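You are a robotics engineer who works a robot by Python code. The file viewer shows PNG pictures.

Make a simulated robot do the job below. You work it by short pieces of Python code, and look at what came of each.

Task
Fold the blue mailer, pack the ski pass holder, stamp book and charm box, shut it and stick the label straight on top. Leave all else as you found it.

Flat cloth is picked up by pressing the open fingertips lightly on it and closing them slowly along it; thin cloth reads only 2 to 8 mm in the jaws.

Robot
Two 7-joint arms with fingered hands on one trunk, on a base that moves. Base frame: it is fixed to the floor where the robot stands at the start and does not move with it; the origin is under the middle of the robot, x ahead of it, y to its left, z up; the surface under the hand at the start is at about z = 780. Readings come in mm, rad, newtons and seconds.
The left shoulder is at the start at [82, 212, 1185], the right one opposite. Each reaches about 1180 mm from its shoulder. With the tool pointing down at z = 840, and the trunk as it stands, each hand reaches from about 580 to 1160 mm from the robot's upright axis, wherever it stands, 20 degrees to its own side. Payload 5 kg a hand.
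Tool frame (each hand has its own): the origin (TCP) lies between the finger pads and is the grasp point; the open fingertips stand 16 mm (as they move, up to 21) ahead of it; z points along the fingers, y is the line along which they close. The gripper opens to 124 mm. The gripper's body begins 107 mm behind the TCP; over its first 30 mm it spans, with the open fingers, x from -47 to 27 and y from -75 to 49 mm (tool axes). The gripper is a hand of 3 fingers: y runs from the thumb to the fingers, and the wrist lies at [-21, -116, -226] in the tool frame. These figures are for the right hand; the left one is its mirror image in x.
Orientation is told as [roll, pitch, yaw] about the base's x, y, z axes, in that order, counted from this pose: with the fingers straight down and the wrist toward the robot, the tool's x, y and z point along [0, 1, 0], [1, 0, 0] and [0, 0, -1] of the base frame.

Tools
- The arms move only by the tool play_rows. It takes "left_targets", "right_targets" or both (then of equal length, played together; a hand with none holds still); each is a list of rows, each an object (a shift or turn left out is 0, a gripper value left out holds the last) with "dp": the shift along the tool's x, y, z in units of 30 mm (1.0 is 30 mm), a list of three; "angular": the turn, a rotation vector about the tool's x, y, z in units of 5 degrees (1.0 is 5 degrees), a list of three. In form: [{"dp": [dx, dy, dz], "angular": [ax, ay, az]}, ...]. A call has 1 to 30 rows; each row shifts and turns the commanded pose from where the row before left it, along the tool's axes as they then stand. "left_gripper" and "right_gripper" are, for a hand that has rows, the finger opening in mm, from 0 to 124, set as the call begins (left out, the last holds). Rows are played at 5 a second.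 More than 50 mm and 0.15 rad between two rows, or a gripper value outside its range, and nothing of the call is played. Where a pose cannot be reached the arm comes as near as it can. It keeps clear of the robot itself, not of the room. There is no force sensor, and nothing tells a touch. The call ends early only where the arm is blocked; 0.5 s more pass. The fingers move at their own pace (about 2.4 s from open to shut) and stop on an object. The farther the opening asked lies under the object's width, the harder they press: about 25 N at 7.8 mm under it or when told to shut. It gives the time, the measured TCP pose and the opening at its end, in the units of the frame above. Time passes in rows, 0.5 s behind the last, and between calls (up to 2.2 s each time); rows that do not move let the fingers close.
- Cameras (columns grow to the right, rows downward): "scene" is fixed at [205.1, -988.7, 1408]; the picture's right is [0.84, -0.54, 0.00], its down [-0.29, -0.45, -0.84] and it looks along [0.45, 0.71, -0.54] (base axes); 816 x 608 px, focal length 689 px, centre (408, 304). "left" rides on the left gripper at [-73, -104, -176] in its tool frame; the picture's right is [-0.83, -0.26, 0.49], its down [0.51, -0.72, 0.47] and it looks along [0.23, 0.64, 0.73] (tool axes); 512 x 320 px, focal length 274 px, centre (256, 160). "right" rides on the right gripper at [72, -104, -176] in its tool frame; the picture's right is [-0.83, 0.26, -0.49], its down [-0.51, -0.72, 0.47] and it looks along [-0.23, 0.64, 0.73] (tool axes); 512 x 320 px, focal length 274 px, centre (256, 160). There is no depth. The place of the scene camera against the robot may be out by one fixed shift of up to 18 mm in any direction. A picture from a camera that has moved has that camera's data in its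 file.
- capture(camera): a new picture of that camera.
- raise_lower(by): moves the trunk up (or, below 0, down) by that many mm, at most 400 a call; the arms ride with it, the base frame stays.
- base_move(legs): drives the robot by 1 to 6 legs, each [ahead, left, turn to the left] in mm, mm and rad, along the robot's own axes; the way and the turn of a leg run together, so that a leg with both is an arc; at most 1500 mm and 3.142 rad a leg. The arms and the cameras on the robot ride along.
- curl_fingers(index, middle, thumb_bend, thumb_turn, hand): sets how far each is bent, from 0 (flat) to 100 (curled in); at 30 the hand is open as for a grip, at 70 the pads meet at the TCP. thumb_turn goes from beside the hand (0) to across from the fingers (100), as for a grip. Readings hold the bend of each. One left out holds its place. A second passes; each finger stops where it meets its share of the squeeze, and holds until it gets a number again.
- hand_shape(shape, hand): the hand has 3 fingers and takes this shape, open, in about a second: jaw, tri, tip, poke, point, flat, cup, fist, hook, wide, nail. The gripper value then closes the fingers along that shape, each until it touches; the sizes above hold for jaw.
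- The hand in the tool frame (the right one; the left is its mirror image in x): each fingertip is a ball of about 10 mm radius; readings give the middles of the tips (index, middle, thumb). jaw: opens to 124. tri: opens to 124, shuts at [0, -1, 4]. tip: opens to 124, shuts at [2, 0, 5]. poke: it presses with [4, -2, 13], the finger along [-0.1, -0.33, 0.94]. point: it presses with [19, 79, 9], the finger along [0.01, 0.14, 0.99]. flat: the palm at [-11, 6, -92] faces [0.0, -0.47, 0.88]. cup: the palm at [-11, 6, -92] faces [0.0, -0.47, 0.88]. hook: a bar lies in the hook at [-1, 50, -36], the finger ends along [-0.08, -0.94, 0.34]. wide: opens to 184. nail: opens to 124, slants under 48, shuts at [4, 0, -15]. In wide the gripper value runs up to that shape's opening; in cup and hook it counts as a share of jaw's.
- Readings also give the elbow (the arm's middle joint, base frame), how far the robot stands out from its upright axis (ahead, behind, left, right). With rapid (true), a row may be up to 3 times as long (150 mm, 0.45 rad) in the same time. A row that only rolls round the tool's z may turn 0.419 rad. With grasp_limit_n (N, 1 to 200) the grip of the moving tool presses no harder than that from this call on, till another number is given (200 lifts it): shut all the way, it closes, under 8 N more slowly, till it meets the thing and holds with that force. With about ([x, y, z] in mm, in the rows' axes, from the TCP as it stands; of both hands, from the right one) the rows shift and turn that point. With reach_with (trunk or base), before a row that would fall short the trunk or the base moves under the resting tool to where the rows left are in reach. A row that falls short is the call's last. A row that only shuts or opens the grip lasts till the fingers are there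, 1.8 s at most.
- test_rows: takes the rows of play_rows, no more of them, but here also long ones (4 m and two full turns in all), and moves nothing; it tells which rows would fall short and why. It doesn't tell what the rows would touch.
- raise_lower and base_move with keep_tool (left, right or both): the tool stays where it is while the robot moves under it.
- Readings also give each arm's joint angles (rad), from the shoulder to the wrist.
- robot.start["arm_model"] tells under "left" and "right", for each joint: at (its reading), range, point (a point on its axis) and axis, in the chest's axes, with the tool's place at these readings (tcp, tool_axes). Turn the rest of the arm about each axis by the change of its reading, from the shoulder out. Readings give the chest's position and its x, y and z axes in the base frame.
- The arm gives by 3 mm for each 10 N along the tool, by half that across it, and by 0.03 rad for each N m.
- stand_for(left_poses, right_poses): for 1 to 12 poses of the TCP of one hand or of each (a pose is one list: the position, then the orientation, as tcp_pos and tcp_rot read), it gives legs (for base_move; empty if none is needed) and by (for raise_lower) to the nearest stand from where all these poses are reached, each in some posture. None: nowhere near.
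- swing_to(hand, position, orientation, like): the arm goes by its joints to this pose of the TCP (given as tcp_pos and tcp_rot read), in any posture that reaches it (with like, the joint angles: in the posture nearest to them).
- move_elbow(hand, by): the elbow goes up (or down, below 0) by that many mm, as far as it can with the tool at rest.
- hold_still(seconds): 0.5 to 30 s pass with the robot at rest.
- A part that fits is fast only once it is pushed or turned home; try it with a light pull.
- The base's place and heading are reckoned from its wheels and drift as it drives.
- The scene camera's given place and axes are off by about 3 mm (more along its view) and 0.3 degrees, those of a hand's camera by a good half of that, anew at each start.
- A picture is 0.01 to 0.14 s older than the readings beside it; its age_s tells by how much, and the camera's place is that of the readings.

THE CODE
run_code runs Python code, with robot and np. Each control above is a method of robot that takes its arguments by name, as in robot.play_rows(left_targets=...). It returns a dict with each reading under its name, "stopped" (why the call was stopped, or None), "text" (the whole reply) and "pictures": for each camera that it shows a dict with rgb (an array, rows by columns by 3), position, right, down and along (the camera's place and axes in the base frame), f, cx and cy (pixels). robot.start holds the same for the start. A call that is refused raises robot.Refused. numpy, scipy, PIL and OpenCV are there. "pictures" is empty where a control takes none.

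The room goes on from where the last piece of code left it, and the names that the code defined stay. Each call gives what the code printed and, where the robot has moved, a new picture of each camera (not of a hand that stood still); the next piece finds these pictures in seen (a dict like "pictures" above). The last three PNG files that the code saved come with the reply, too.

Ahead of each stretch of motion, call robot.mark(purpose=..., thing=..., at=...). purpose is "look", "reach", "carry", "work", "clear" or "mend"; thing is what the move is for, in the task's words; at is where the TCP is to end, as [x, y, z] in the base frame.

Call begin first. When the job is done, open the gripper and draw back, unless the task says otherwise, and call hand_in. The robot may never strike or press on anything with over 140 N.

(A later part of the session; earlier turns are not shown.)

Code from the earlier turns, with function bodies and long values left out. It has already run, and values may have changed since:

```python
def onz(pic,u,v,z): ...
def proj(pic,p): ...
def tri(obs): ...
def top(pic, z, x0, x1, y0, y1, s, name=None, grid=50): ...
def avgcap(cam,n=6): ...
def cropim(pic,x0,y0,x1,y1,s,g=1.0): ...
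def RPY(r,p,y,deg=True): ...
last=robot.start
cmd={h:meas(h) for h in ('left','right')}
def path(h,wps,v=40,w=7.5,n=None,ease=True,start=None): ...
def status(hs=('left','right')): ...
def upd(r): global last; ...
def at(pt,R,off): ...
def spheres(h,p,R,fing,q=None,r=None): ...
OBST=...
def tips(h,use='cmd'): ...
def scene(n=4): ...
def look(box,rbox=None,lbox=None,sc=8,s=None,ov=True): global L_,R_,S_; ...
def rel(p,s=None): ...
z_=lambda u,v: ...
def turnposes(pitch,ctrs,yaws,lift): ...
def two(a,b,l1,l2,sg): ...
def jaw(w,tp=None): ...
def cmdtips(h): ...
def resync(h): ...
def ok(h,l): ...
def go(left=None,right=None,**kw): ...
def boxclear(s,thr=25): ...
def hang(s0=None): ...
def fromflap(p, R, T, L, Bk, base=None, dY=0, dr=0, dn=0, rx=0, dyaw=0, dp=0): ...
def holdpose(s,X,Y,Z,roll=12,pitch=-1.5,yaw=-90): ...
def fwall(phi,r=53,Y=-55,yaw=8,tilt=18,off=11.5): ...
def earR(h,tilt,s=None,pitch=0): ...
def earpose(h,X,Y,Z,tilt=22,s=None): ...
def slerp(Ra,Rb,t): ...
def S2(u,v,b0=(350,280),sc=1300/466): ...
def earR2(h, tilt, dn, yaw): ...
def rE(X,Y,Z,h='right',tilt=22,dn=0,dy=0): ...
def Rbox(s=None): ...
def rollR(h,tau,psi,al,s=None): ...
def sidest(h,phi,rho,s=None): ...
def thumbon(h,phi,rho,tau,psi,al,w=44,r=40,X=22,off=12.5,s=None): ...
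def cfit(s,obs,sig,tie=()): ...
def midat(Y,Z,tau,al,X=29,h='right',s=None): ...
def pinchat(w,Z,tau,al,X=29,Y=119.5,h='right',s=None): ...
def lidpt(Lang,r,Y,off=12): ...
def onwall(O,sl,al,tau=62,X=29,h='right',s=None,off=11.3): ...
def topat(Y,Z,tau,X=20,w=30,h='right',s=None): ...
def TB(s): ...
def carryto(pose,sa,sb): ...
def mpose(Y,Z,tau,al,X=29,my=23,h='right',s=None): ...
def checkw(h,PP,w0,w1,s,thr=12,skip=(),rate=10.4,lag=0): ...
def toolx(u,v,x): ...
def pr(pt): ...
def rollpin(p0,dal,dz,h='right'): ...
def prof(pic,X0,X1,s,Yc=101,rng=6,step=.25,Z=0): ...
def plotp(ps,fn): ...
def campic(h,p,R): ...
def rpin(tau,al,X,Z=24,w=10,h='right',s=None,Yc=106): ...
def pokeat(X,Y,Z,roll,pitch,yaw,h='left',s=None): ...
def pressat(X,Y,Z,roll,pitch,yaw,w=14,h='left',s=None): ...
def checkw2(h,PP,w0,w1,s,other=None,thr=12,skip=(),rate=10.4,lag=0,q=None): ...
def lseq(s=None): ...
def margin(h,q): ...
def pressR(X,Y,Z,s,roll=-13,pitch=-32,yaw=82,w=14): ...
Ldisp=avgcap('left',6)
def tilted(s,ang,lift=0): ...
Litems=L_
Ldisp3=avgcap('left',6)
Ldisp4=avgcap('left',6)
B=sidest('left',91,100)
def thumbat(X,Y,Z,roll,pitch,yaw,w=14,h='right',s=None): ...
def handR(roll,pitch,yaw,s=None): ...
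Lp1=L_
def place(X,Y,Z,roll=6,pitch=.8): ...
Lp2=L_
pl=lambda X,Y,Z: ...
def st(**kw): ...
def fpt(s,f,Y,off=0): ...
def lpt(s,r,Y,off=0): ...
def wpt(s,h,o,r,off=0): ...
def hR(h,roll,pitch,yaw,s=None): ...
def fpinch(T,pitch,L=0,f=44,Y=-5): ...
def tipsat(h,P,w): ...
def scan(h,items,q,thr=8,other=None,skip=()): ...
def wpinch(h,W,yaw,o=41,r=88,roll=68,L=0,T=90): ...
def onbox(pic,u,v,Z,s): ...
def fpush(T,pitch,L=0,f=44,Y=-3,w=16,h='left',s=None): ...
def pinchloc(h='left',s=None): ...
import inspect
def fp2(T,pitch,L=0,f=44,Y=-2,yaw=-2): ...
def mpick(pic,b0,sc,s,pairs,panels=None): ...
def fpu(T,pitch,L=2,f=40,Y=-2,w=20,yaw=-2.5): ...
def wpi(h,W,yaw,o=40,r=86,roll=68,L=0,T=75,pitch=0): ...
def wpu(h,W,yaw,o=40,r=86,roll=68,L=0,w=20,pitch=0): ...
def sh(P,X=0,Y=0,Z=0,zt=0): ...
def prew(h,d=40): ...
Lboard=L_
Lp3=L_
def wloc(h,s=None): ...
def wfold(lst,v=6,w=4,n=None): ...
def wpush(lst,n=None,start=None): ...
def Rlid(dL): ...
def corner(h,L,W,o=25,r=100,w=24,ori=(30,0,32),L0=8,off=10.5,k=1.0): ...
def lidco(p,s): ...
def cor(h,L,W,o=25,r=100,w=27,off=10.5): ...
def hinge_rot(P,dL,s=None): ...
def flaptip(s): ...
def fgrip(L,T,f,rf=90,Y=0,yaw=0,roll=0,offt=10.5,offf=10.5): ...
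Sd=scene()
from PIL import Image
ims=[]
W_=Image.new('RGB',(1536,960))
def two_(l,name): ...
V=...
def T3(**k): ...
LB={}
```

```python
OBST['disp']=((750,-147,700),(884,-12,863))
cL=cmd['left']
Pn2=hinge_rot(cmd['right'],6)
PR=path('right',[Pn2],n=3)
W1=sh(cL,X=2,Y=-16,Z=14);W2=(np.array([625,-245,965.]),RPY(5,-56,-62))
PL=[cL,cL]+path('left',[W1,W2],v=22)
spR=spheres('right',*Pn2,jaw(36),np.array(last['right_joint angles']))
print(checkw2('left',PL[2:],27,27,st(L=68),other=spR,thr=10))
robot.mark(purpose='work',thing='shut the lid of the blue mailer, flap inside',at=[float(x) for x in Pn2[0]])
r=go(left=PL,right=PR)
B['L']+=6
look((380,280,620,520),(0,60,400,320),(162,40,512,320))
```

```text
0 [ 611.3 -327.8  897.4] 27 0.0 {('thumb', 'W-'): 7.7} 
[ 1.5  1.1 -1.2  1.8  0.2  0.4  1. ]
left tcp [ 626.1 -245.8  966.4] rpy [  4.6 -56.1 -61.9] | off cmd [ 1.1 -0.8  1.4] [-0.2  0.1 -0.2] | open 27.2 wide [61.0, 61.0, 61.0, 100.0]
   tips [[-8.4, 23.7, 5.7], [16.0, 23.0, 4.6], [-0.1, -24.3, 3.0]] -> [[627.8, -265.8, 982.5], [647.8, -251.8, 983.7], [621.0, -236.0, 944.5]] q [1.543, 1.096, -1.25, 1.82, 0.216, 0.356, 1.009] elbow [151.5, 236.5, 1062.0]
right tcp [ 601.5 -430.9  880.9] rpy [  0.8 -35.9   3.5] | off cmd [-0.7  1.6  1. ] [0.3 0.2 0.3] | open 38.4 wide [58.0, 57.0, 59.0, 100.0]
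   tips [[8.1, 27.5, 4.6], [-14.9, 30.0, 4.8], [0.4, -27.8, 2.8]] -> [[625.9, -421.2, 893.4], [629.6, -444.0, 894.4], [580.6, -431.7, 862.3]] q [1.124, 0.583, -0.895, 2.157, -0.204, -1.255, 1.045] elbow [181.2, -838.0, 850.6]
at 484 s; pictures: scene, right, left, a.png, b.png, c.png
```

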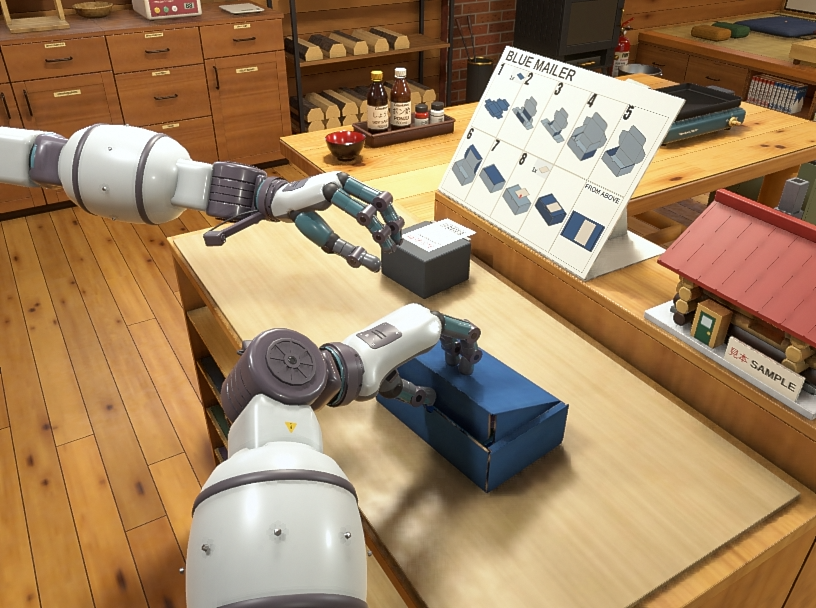

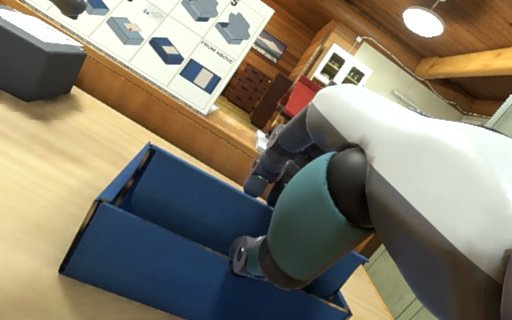

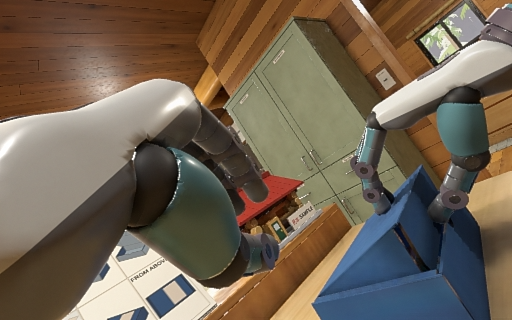

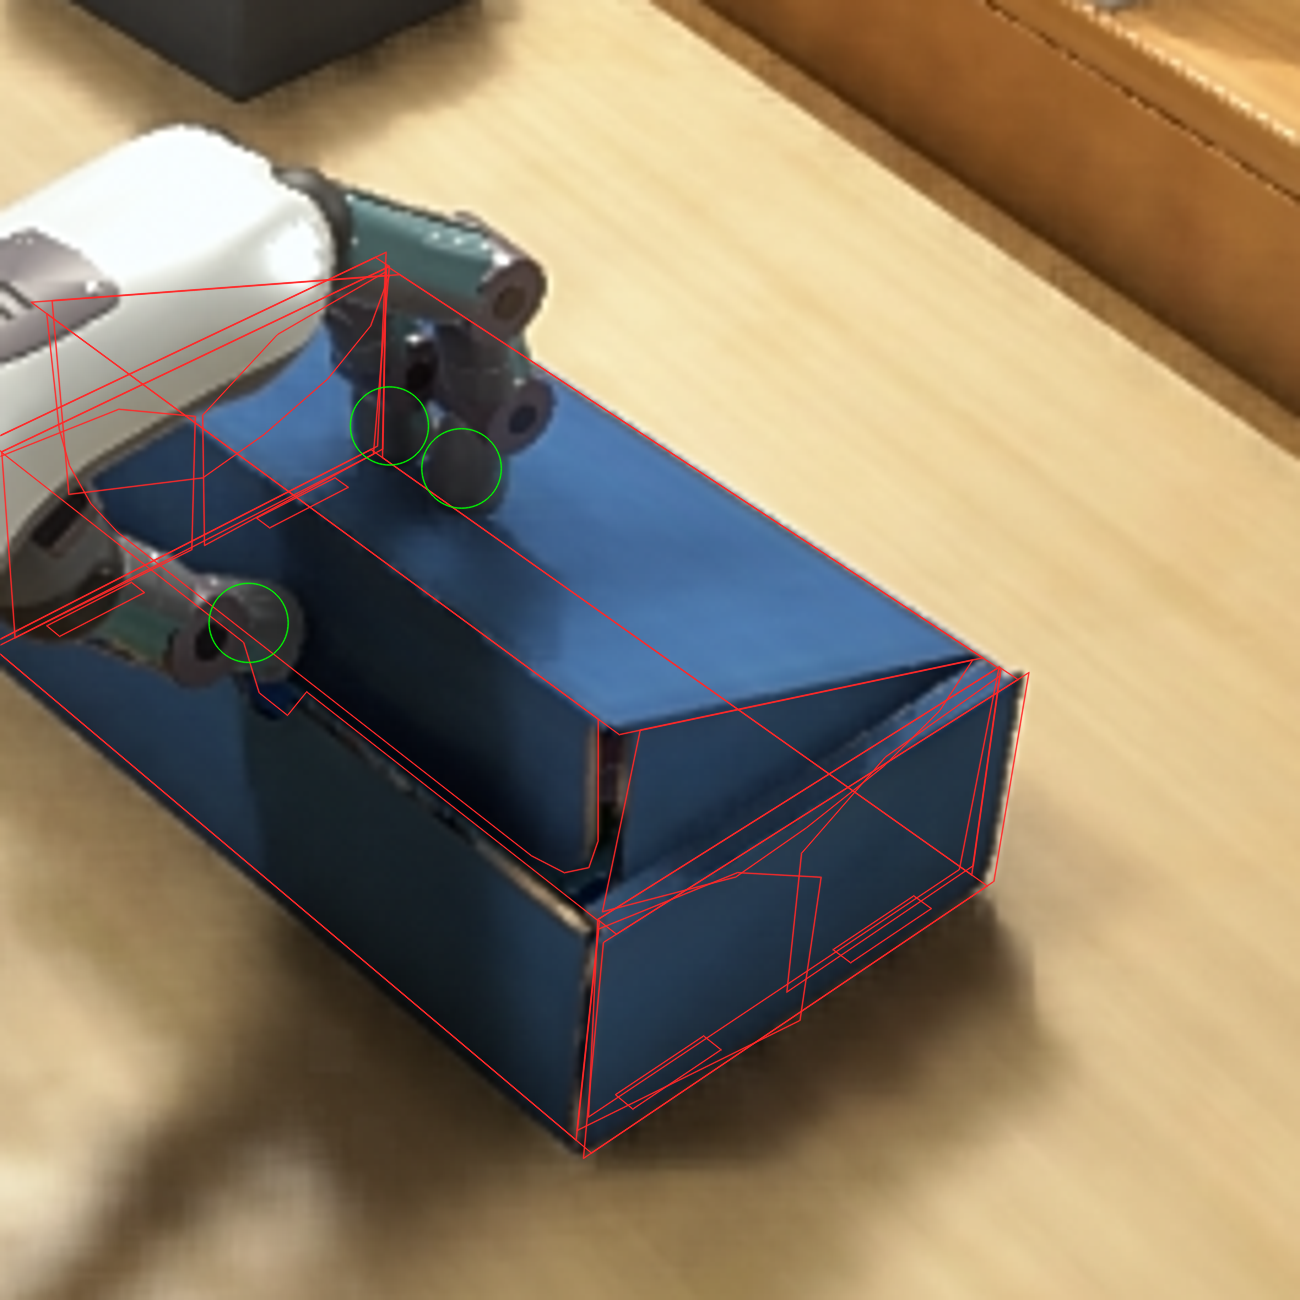

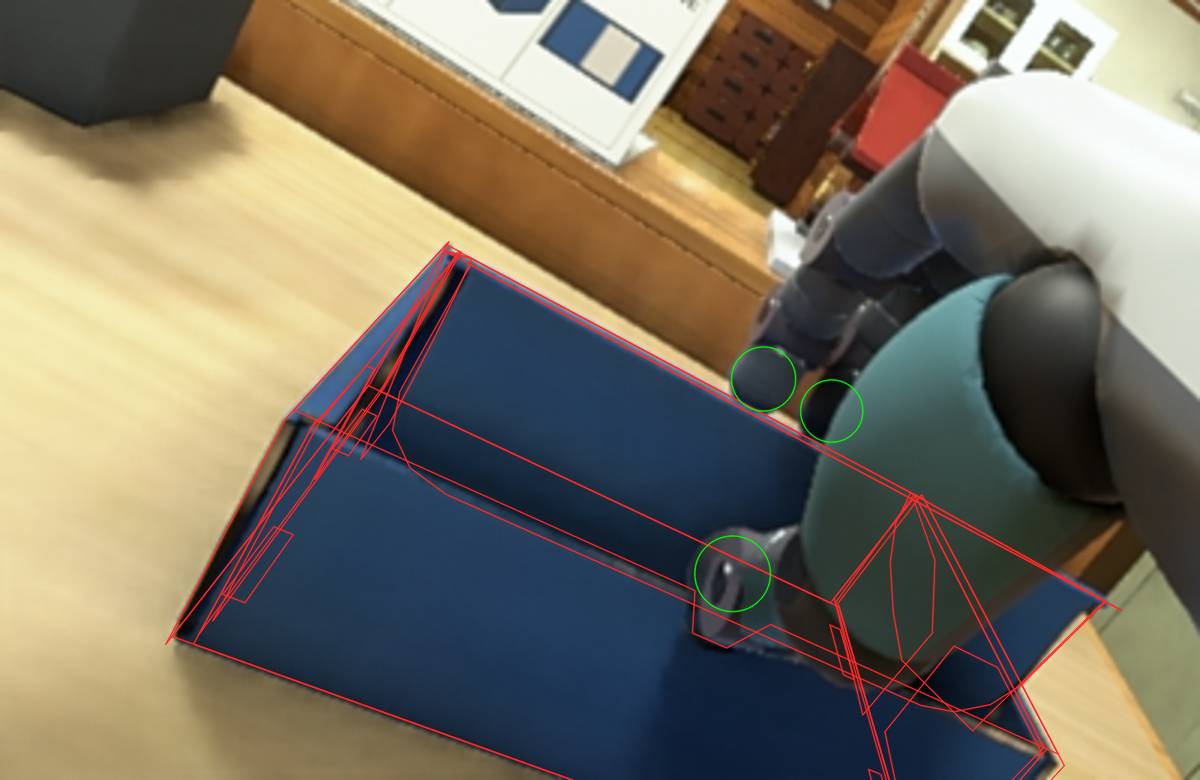

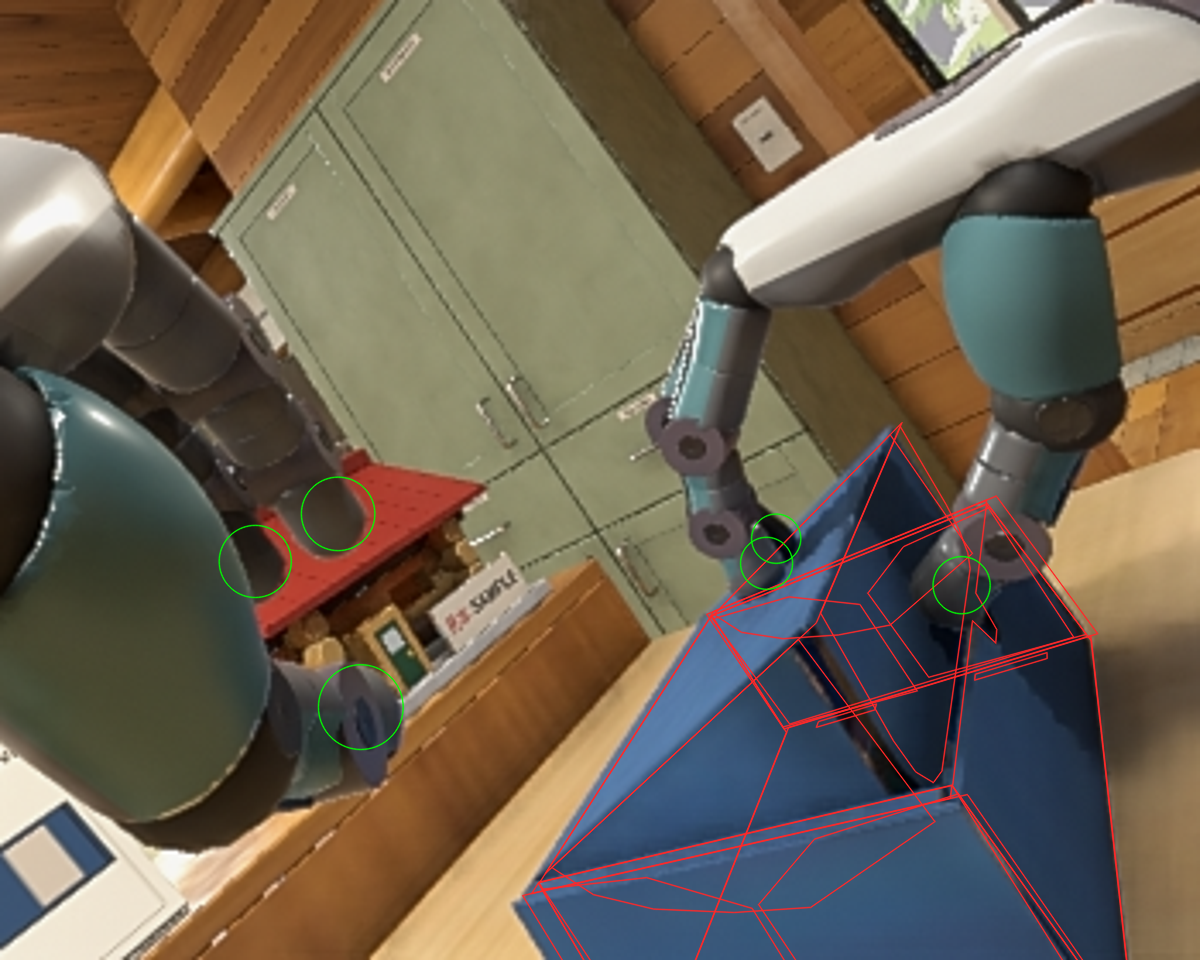

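```python
B['x']-=1.0;B['yaw']-=.5
def lpress(Lp,pitch,rf,w,Y=0,off=10.5):
    s=st(L=Lp-(B['B']-90));return at(lpt(s,rf,Y,off=off),handR(0,pitch,-1.5),(-3.5,w/2+10,4.7))
print([lidco(t,B) for t in tips('right','meas')],B['L']+B['B']-90)
print(rel(lpress(70,-36,92,35)[0]),rel(cmd['right'][0]))
wps=[lpress(71.5,-30,91,42),lpress(75,-21,89,42),lpress(81,-15,87,42),lpress(89,-14,86,42)]
PR=path('right',wps,v=6,w=4.5)
print(len(PR))
for w_,Lp,T_ in zip(wps,(71.5,75,81,89),(101,99,95,91)): checkw2('right',[w_],42,42,st(L=Lp-(B['B']-90),T=T_),thr=8)
robot.mark(purpose='work',thing='press the lid of the blue mailer shut',at=[float(x) for x in wps[-1][0]])
r=go(right=PR,rg=42)
B.update(L=89-(B['B']-90),T=91.,**{'W+':89.,'W-':89.})
print([rel(t) for t in tips('right','meas')])
look((380,280,620,520),(0,60,400,320),(262,120,512,320))
```

```text
[array([ 92.7, -11.5,  -9.9]), array([ 91.9,  11.6, -11.3]), array([125.4,  -6. ,  35.1])] 69.88656788668175
[43.7 -4.2 94.1] [44.6 -2.9 92.2]
8
0 [ 598.7 -431.5  880.3] 42 0.0 {('thumb', 'F'): 3.6, ('index', 'L'): 0.3, ('middle', 'L'): -0.2, ('thumb', 'T'): -0.9} 
0 [ 596.9 -431.6  879.4] 42 0.0 {('index', 'L'): 0.3, ('middle', 'L'): -0.2, ('thumb', 'T'): 3.1} 
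0 [ 595.3 -431.8  873.4] 42 0.0 {('index', 'L'): 0.3, ('middle', 'L'): -0.2, ('thumb', 'T'): 4.7} 
0 [ 593.6 -432.   862. ] 42 0.0 {('thumb', 'F'): 7.4, ('index', 'L'): 0.3, ('middle', 'L'): -0.2, ('thumb', 'L'): 7.6, ('thumb', 'T'): 5.7} 
right tcp [ 593.3 -429.9  861.6] rpy [  0.2 -14.3   4.9] | off cmd [-0.3  2.1 -0.4] [ 0.2 -0.3  0.3] | open 40.9 wide [58.0, 56.0, 58.0, 100.0]
   tips [[9.4, 28.9, 3.3], [-15.5, 31.6, 5.1], [0.4, -29.5, 4.4]] -> [[621.2, -418.0, 865.6], [626.4, -442.6, 864.4], [565.9, -431.8, 850.0]] q [1.248, 0.541, -0.855, 2.082, 0.236, -1.487, 0.901] elbow [226.3, -824.4, 877.6]
[array([ 24.2, -15.2,  77.8]), array([21.7,  9.8, 76.7]), array([80.7, -7.5, 62.3])]
at 486 s; pictures: scene, right, a.png, b.png, c.png
```

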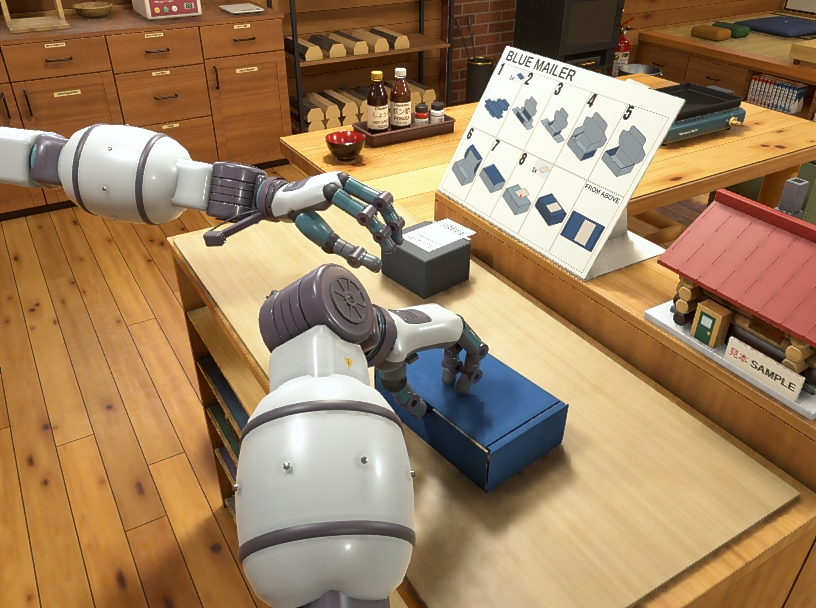

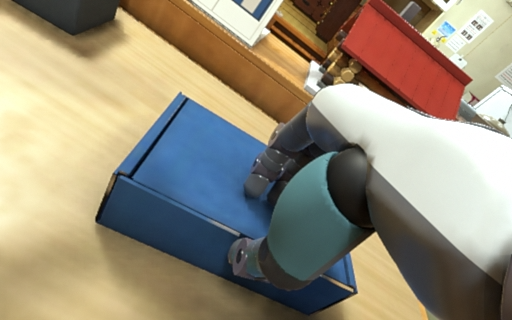

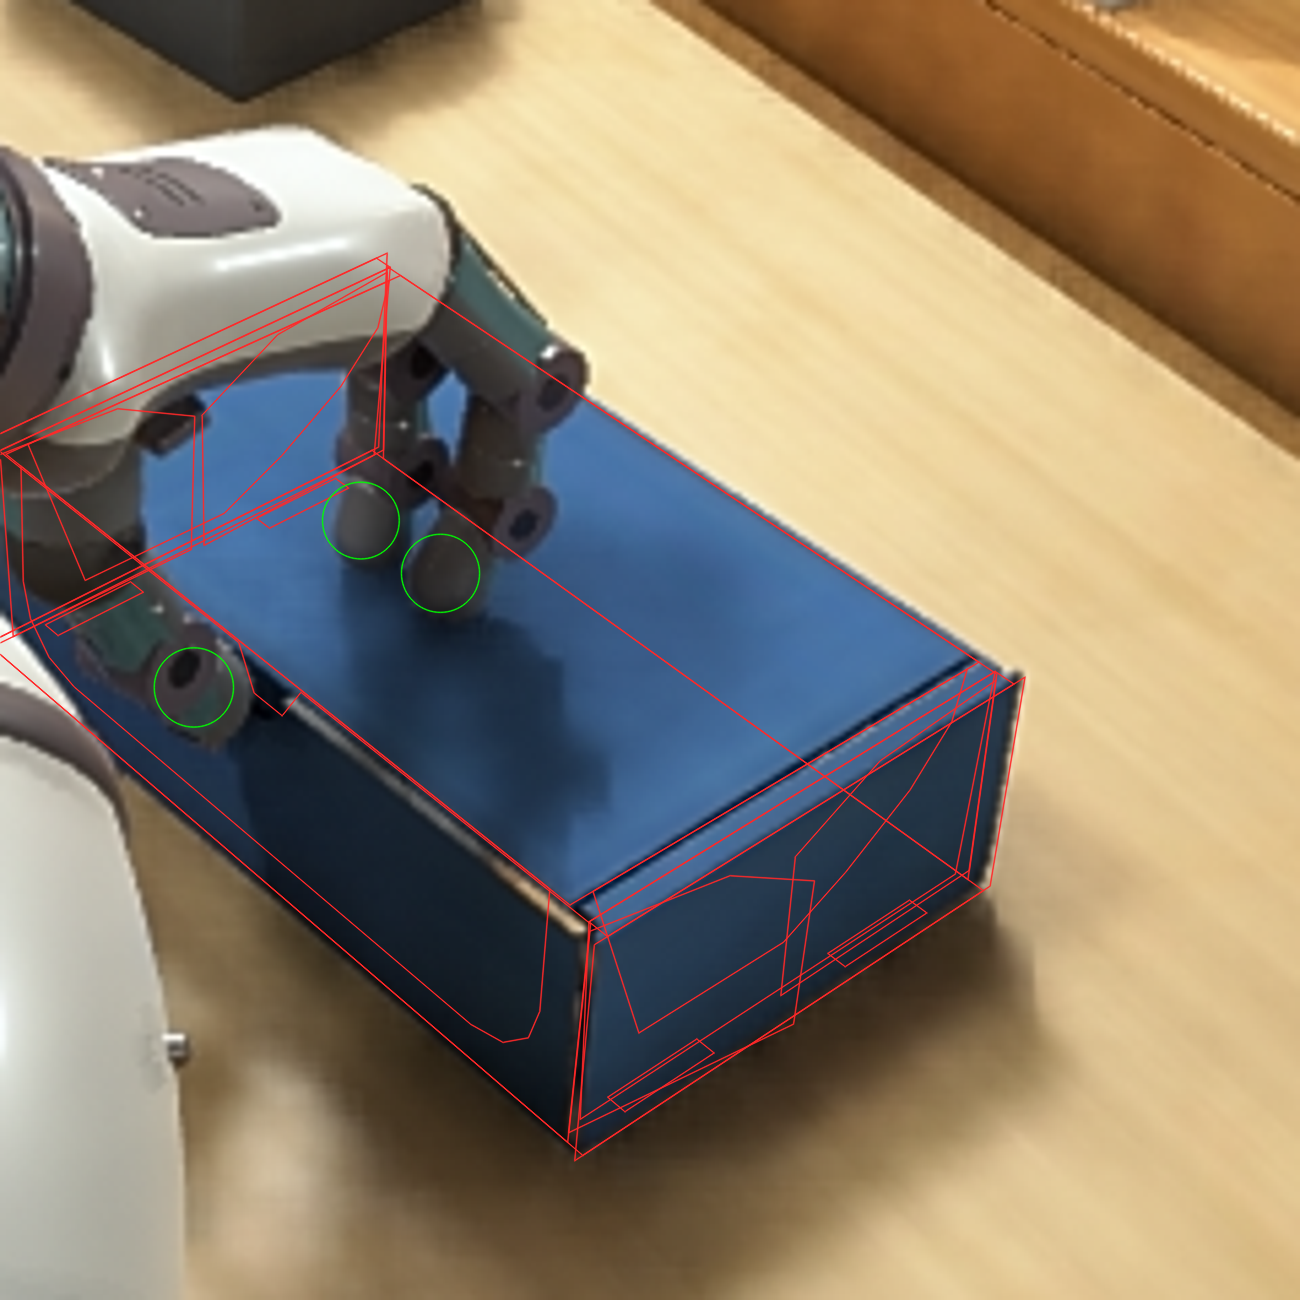

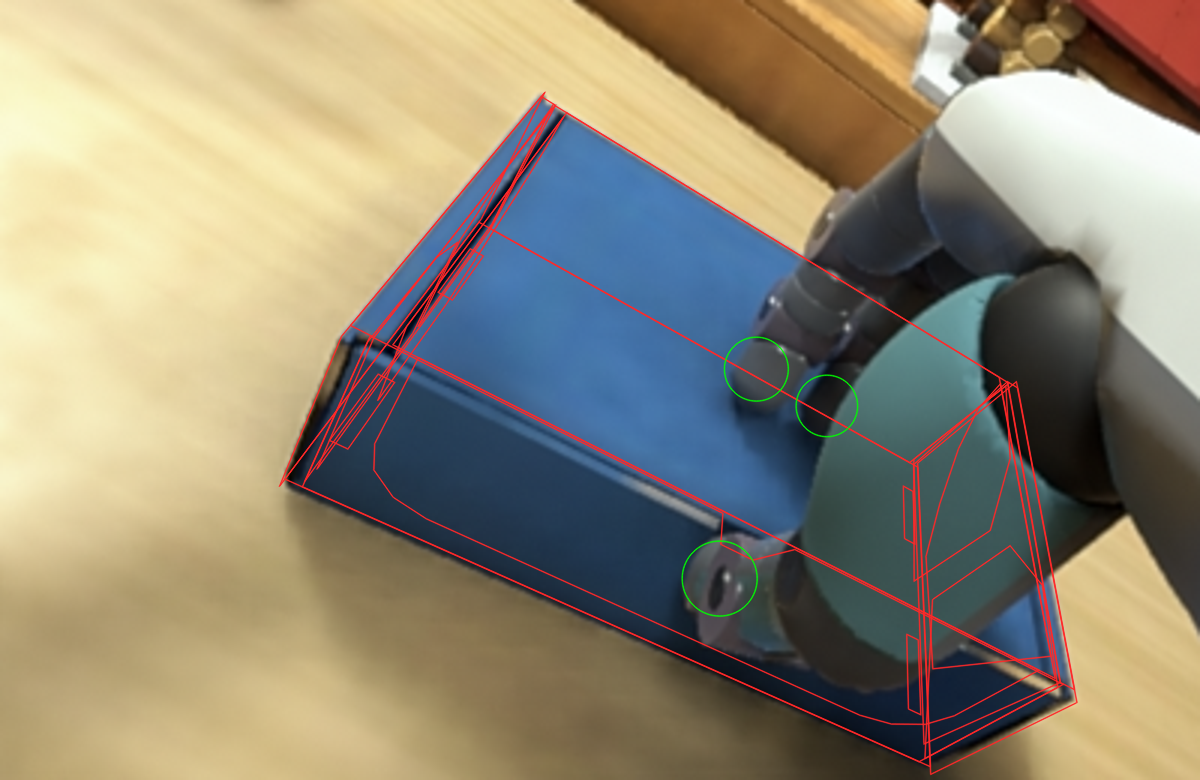

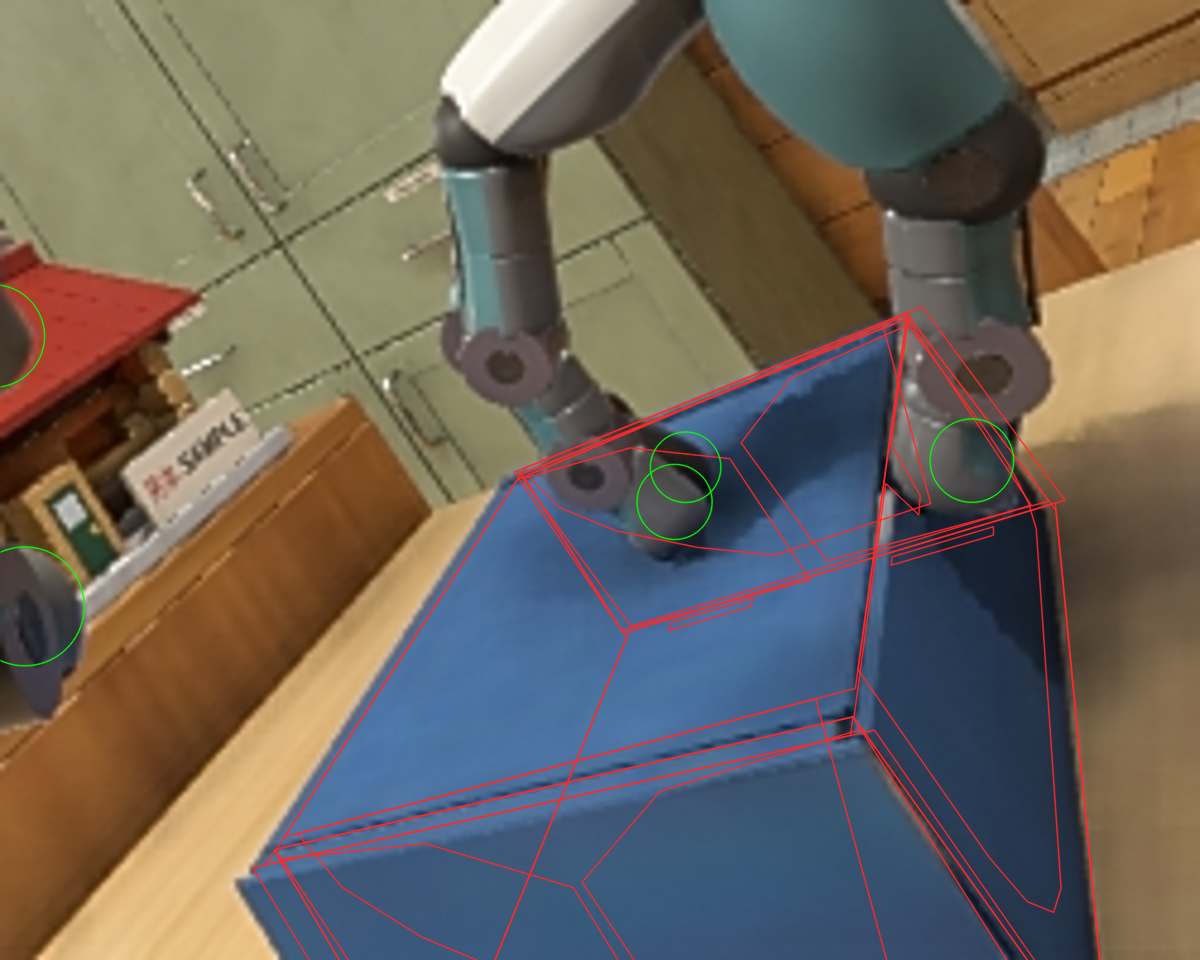

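```python
r=go(right=path('right',[sh(cmd['right'],Z=-3.5)],n=2))
upd(robot.hold_still(seconds=8))
status(['right'])
print([rel(t) for t in tips('right','meas')])
look((380,280,620,520),(60,60,400,320),(262,120,512,320),ov=False)
```

```text
right tcp [ 592.8 -431.   860. ] rpy [  0.2 -14.1   4.9] | off cmd [-0.8  1.   1.5] [ 0.2 -0.1  0.3] | open 39.1 wide [59.0, 57.0, 58.0, 100.0]
   tips [[9.2, 27.7, 3.5], [-14.6, 30.3, 3.6], [0.4, -29.5, 4.4]] -> [[619.6, -419.4, 863.4], [624.2, -442.9, 863.8], [565.3, -432.9, 848.6]] q [1.244, 0.543, -0.855, 2.082, 0.234, -1.484, 0.901] elbow [227.1, -822.9, 874.4]
right tcp [ 592.  -431.4  858.8] rpy [  0.2 -14.1   5. ] | off cmd [-1.6  0.6  0.3] [ 0.2 -0.1  0.4] | open 39.5 wide [58.0, 57.0, 58.0, 100.0]
   tips [[9.3, 28.6, 3.6], [-16.4, 29.8, 4.2], [0.4, -29.5, 4.4]] -> [[619.7, -419.6, 862.3], [623.3, -445.1, 861.9], [564.5, -433.4, 847.4]] q [1.244, 0.543, -0.857, 2.082, 0.236, -1.484, 0.901] elbow [227.1, -822.9, 874.4]
[array([ 25.9, -13.8,  74.6]), array([25.1, 11.9, 74.2]), array([82.2, -6.1, 59.6])]
at 494 s; pictures: scene, a.png, b.png, c.png
```

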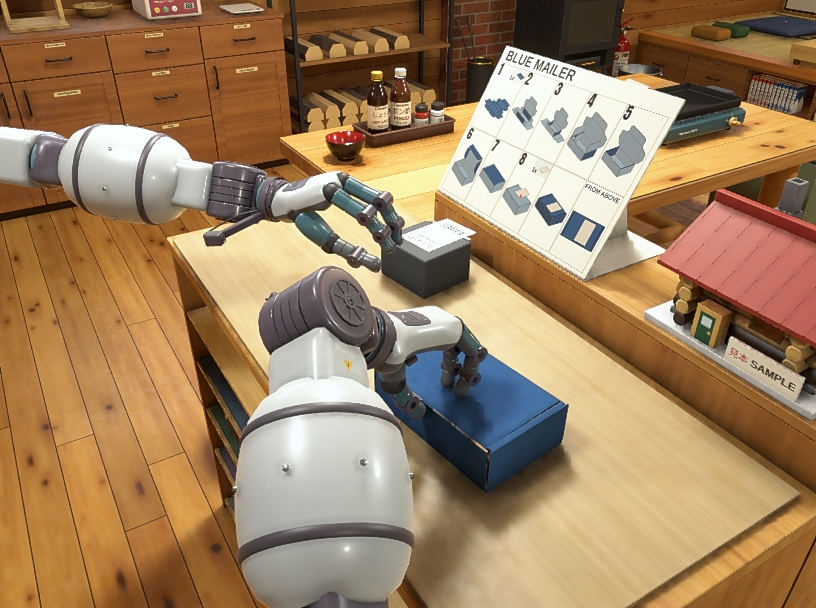

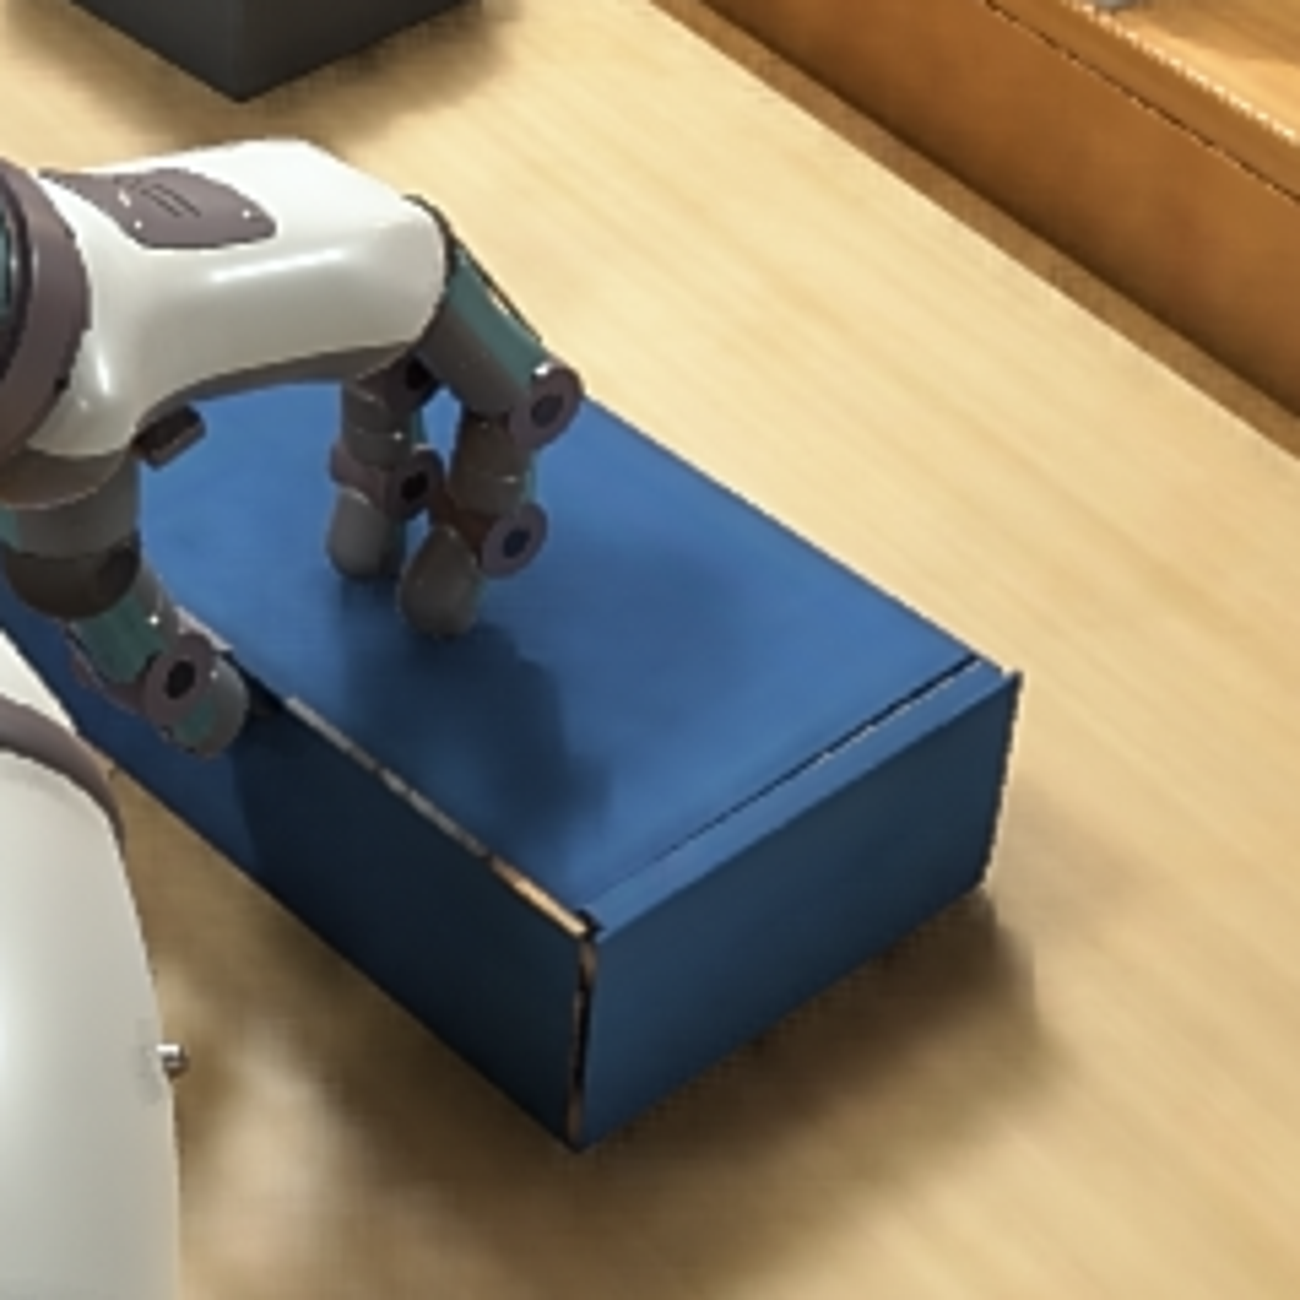

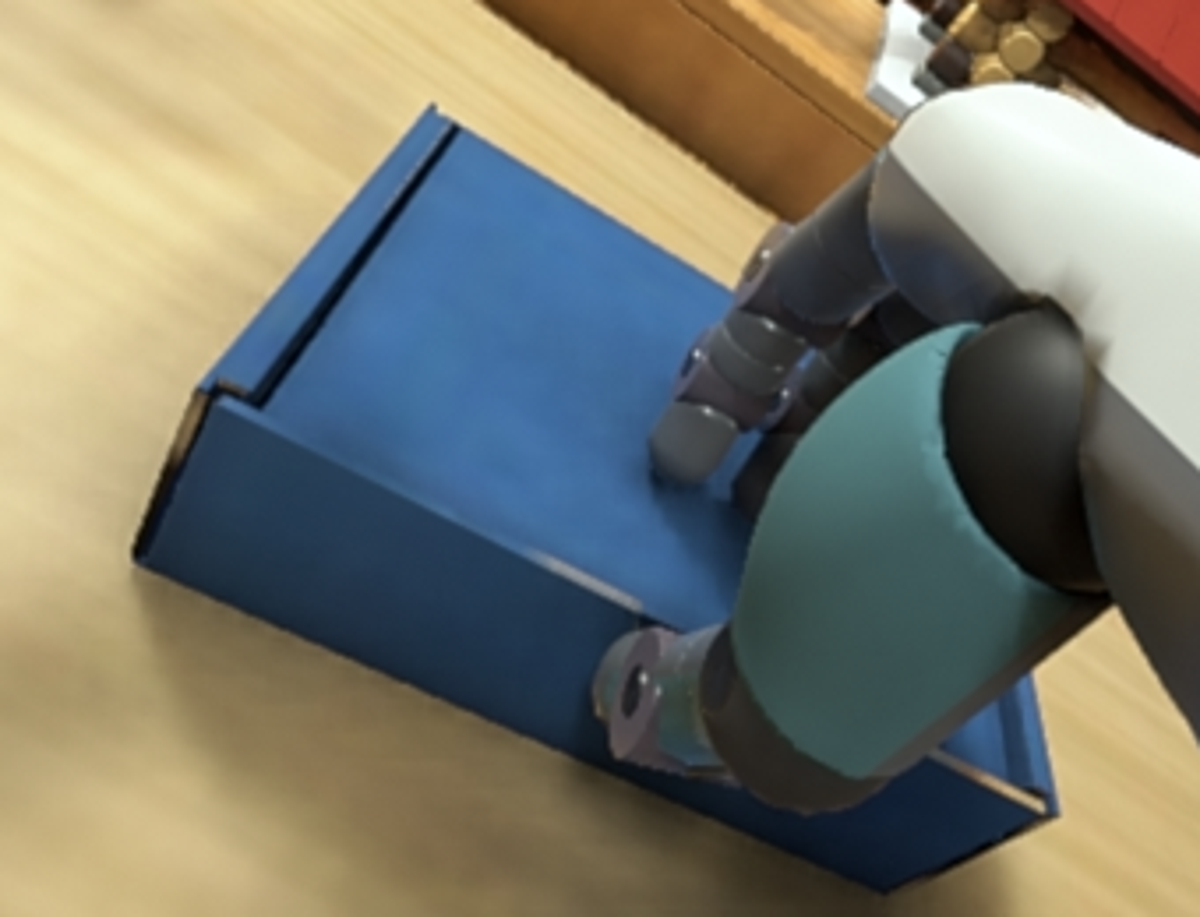

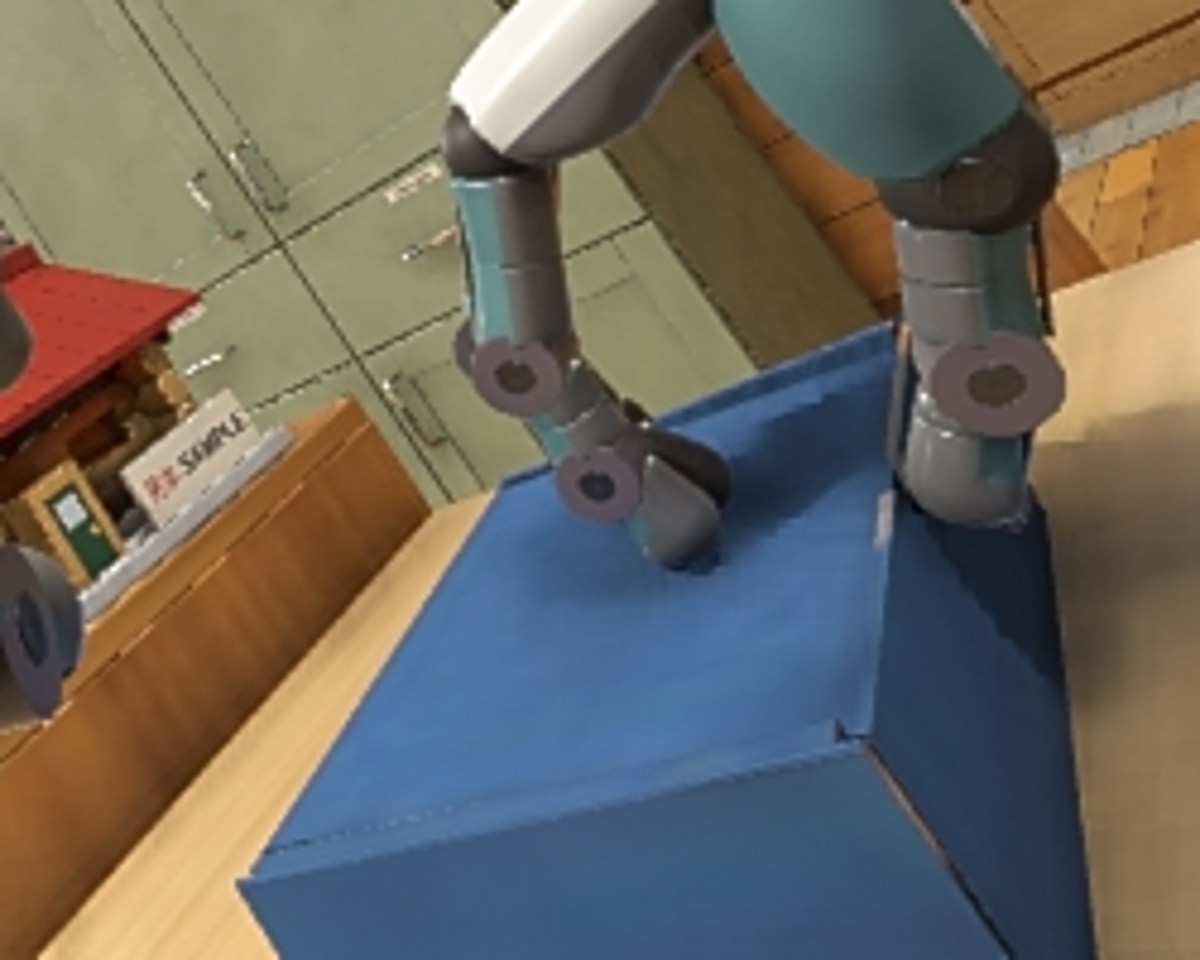

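```python
import cv2
cropim(Lboard,120,20,300,160,8).save('a.png')
cropim(Sd,430,35,700,290,5).save('b.png')
cropim(Ldisp,220,0,512,260,5).save('c.png')
```

```text
at 494 s; pictures: a.png, b.png, c.png
```

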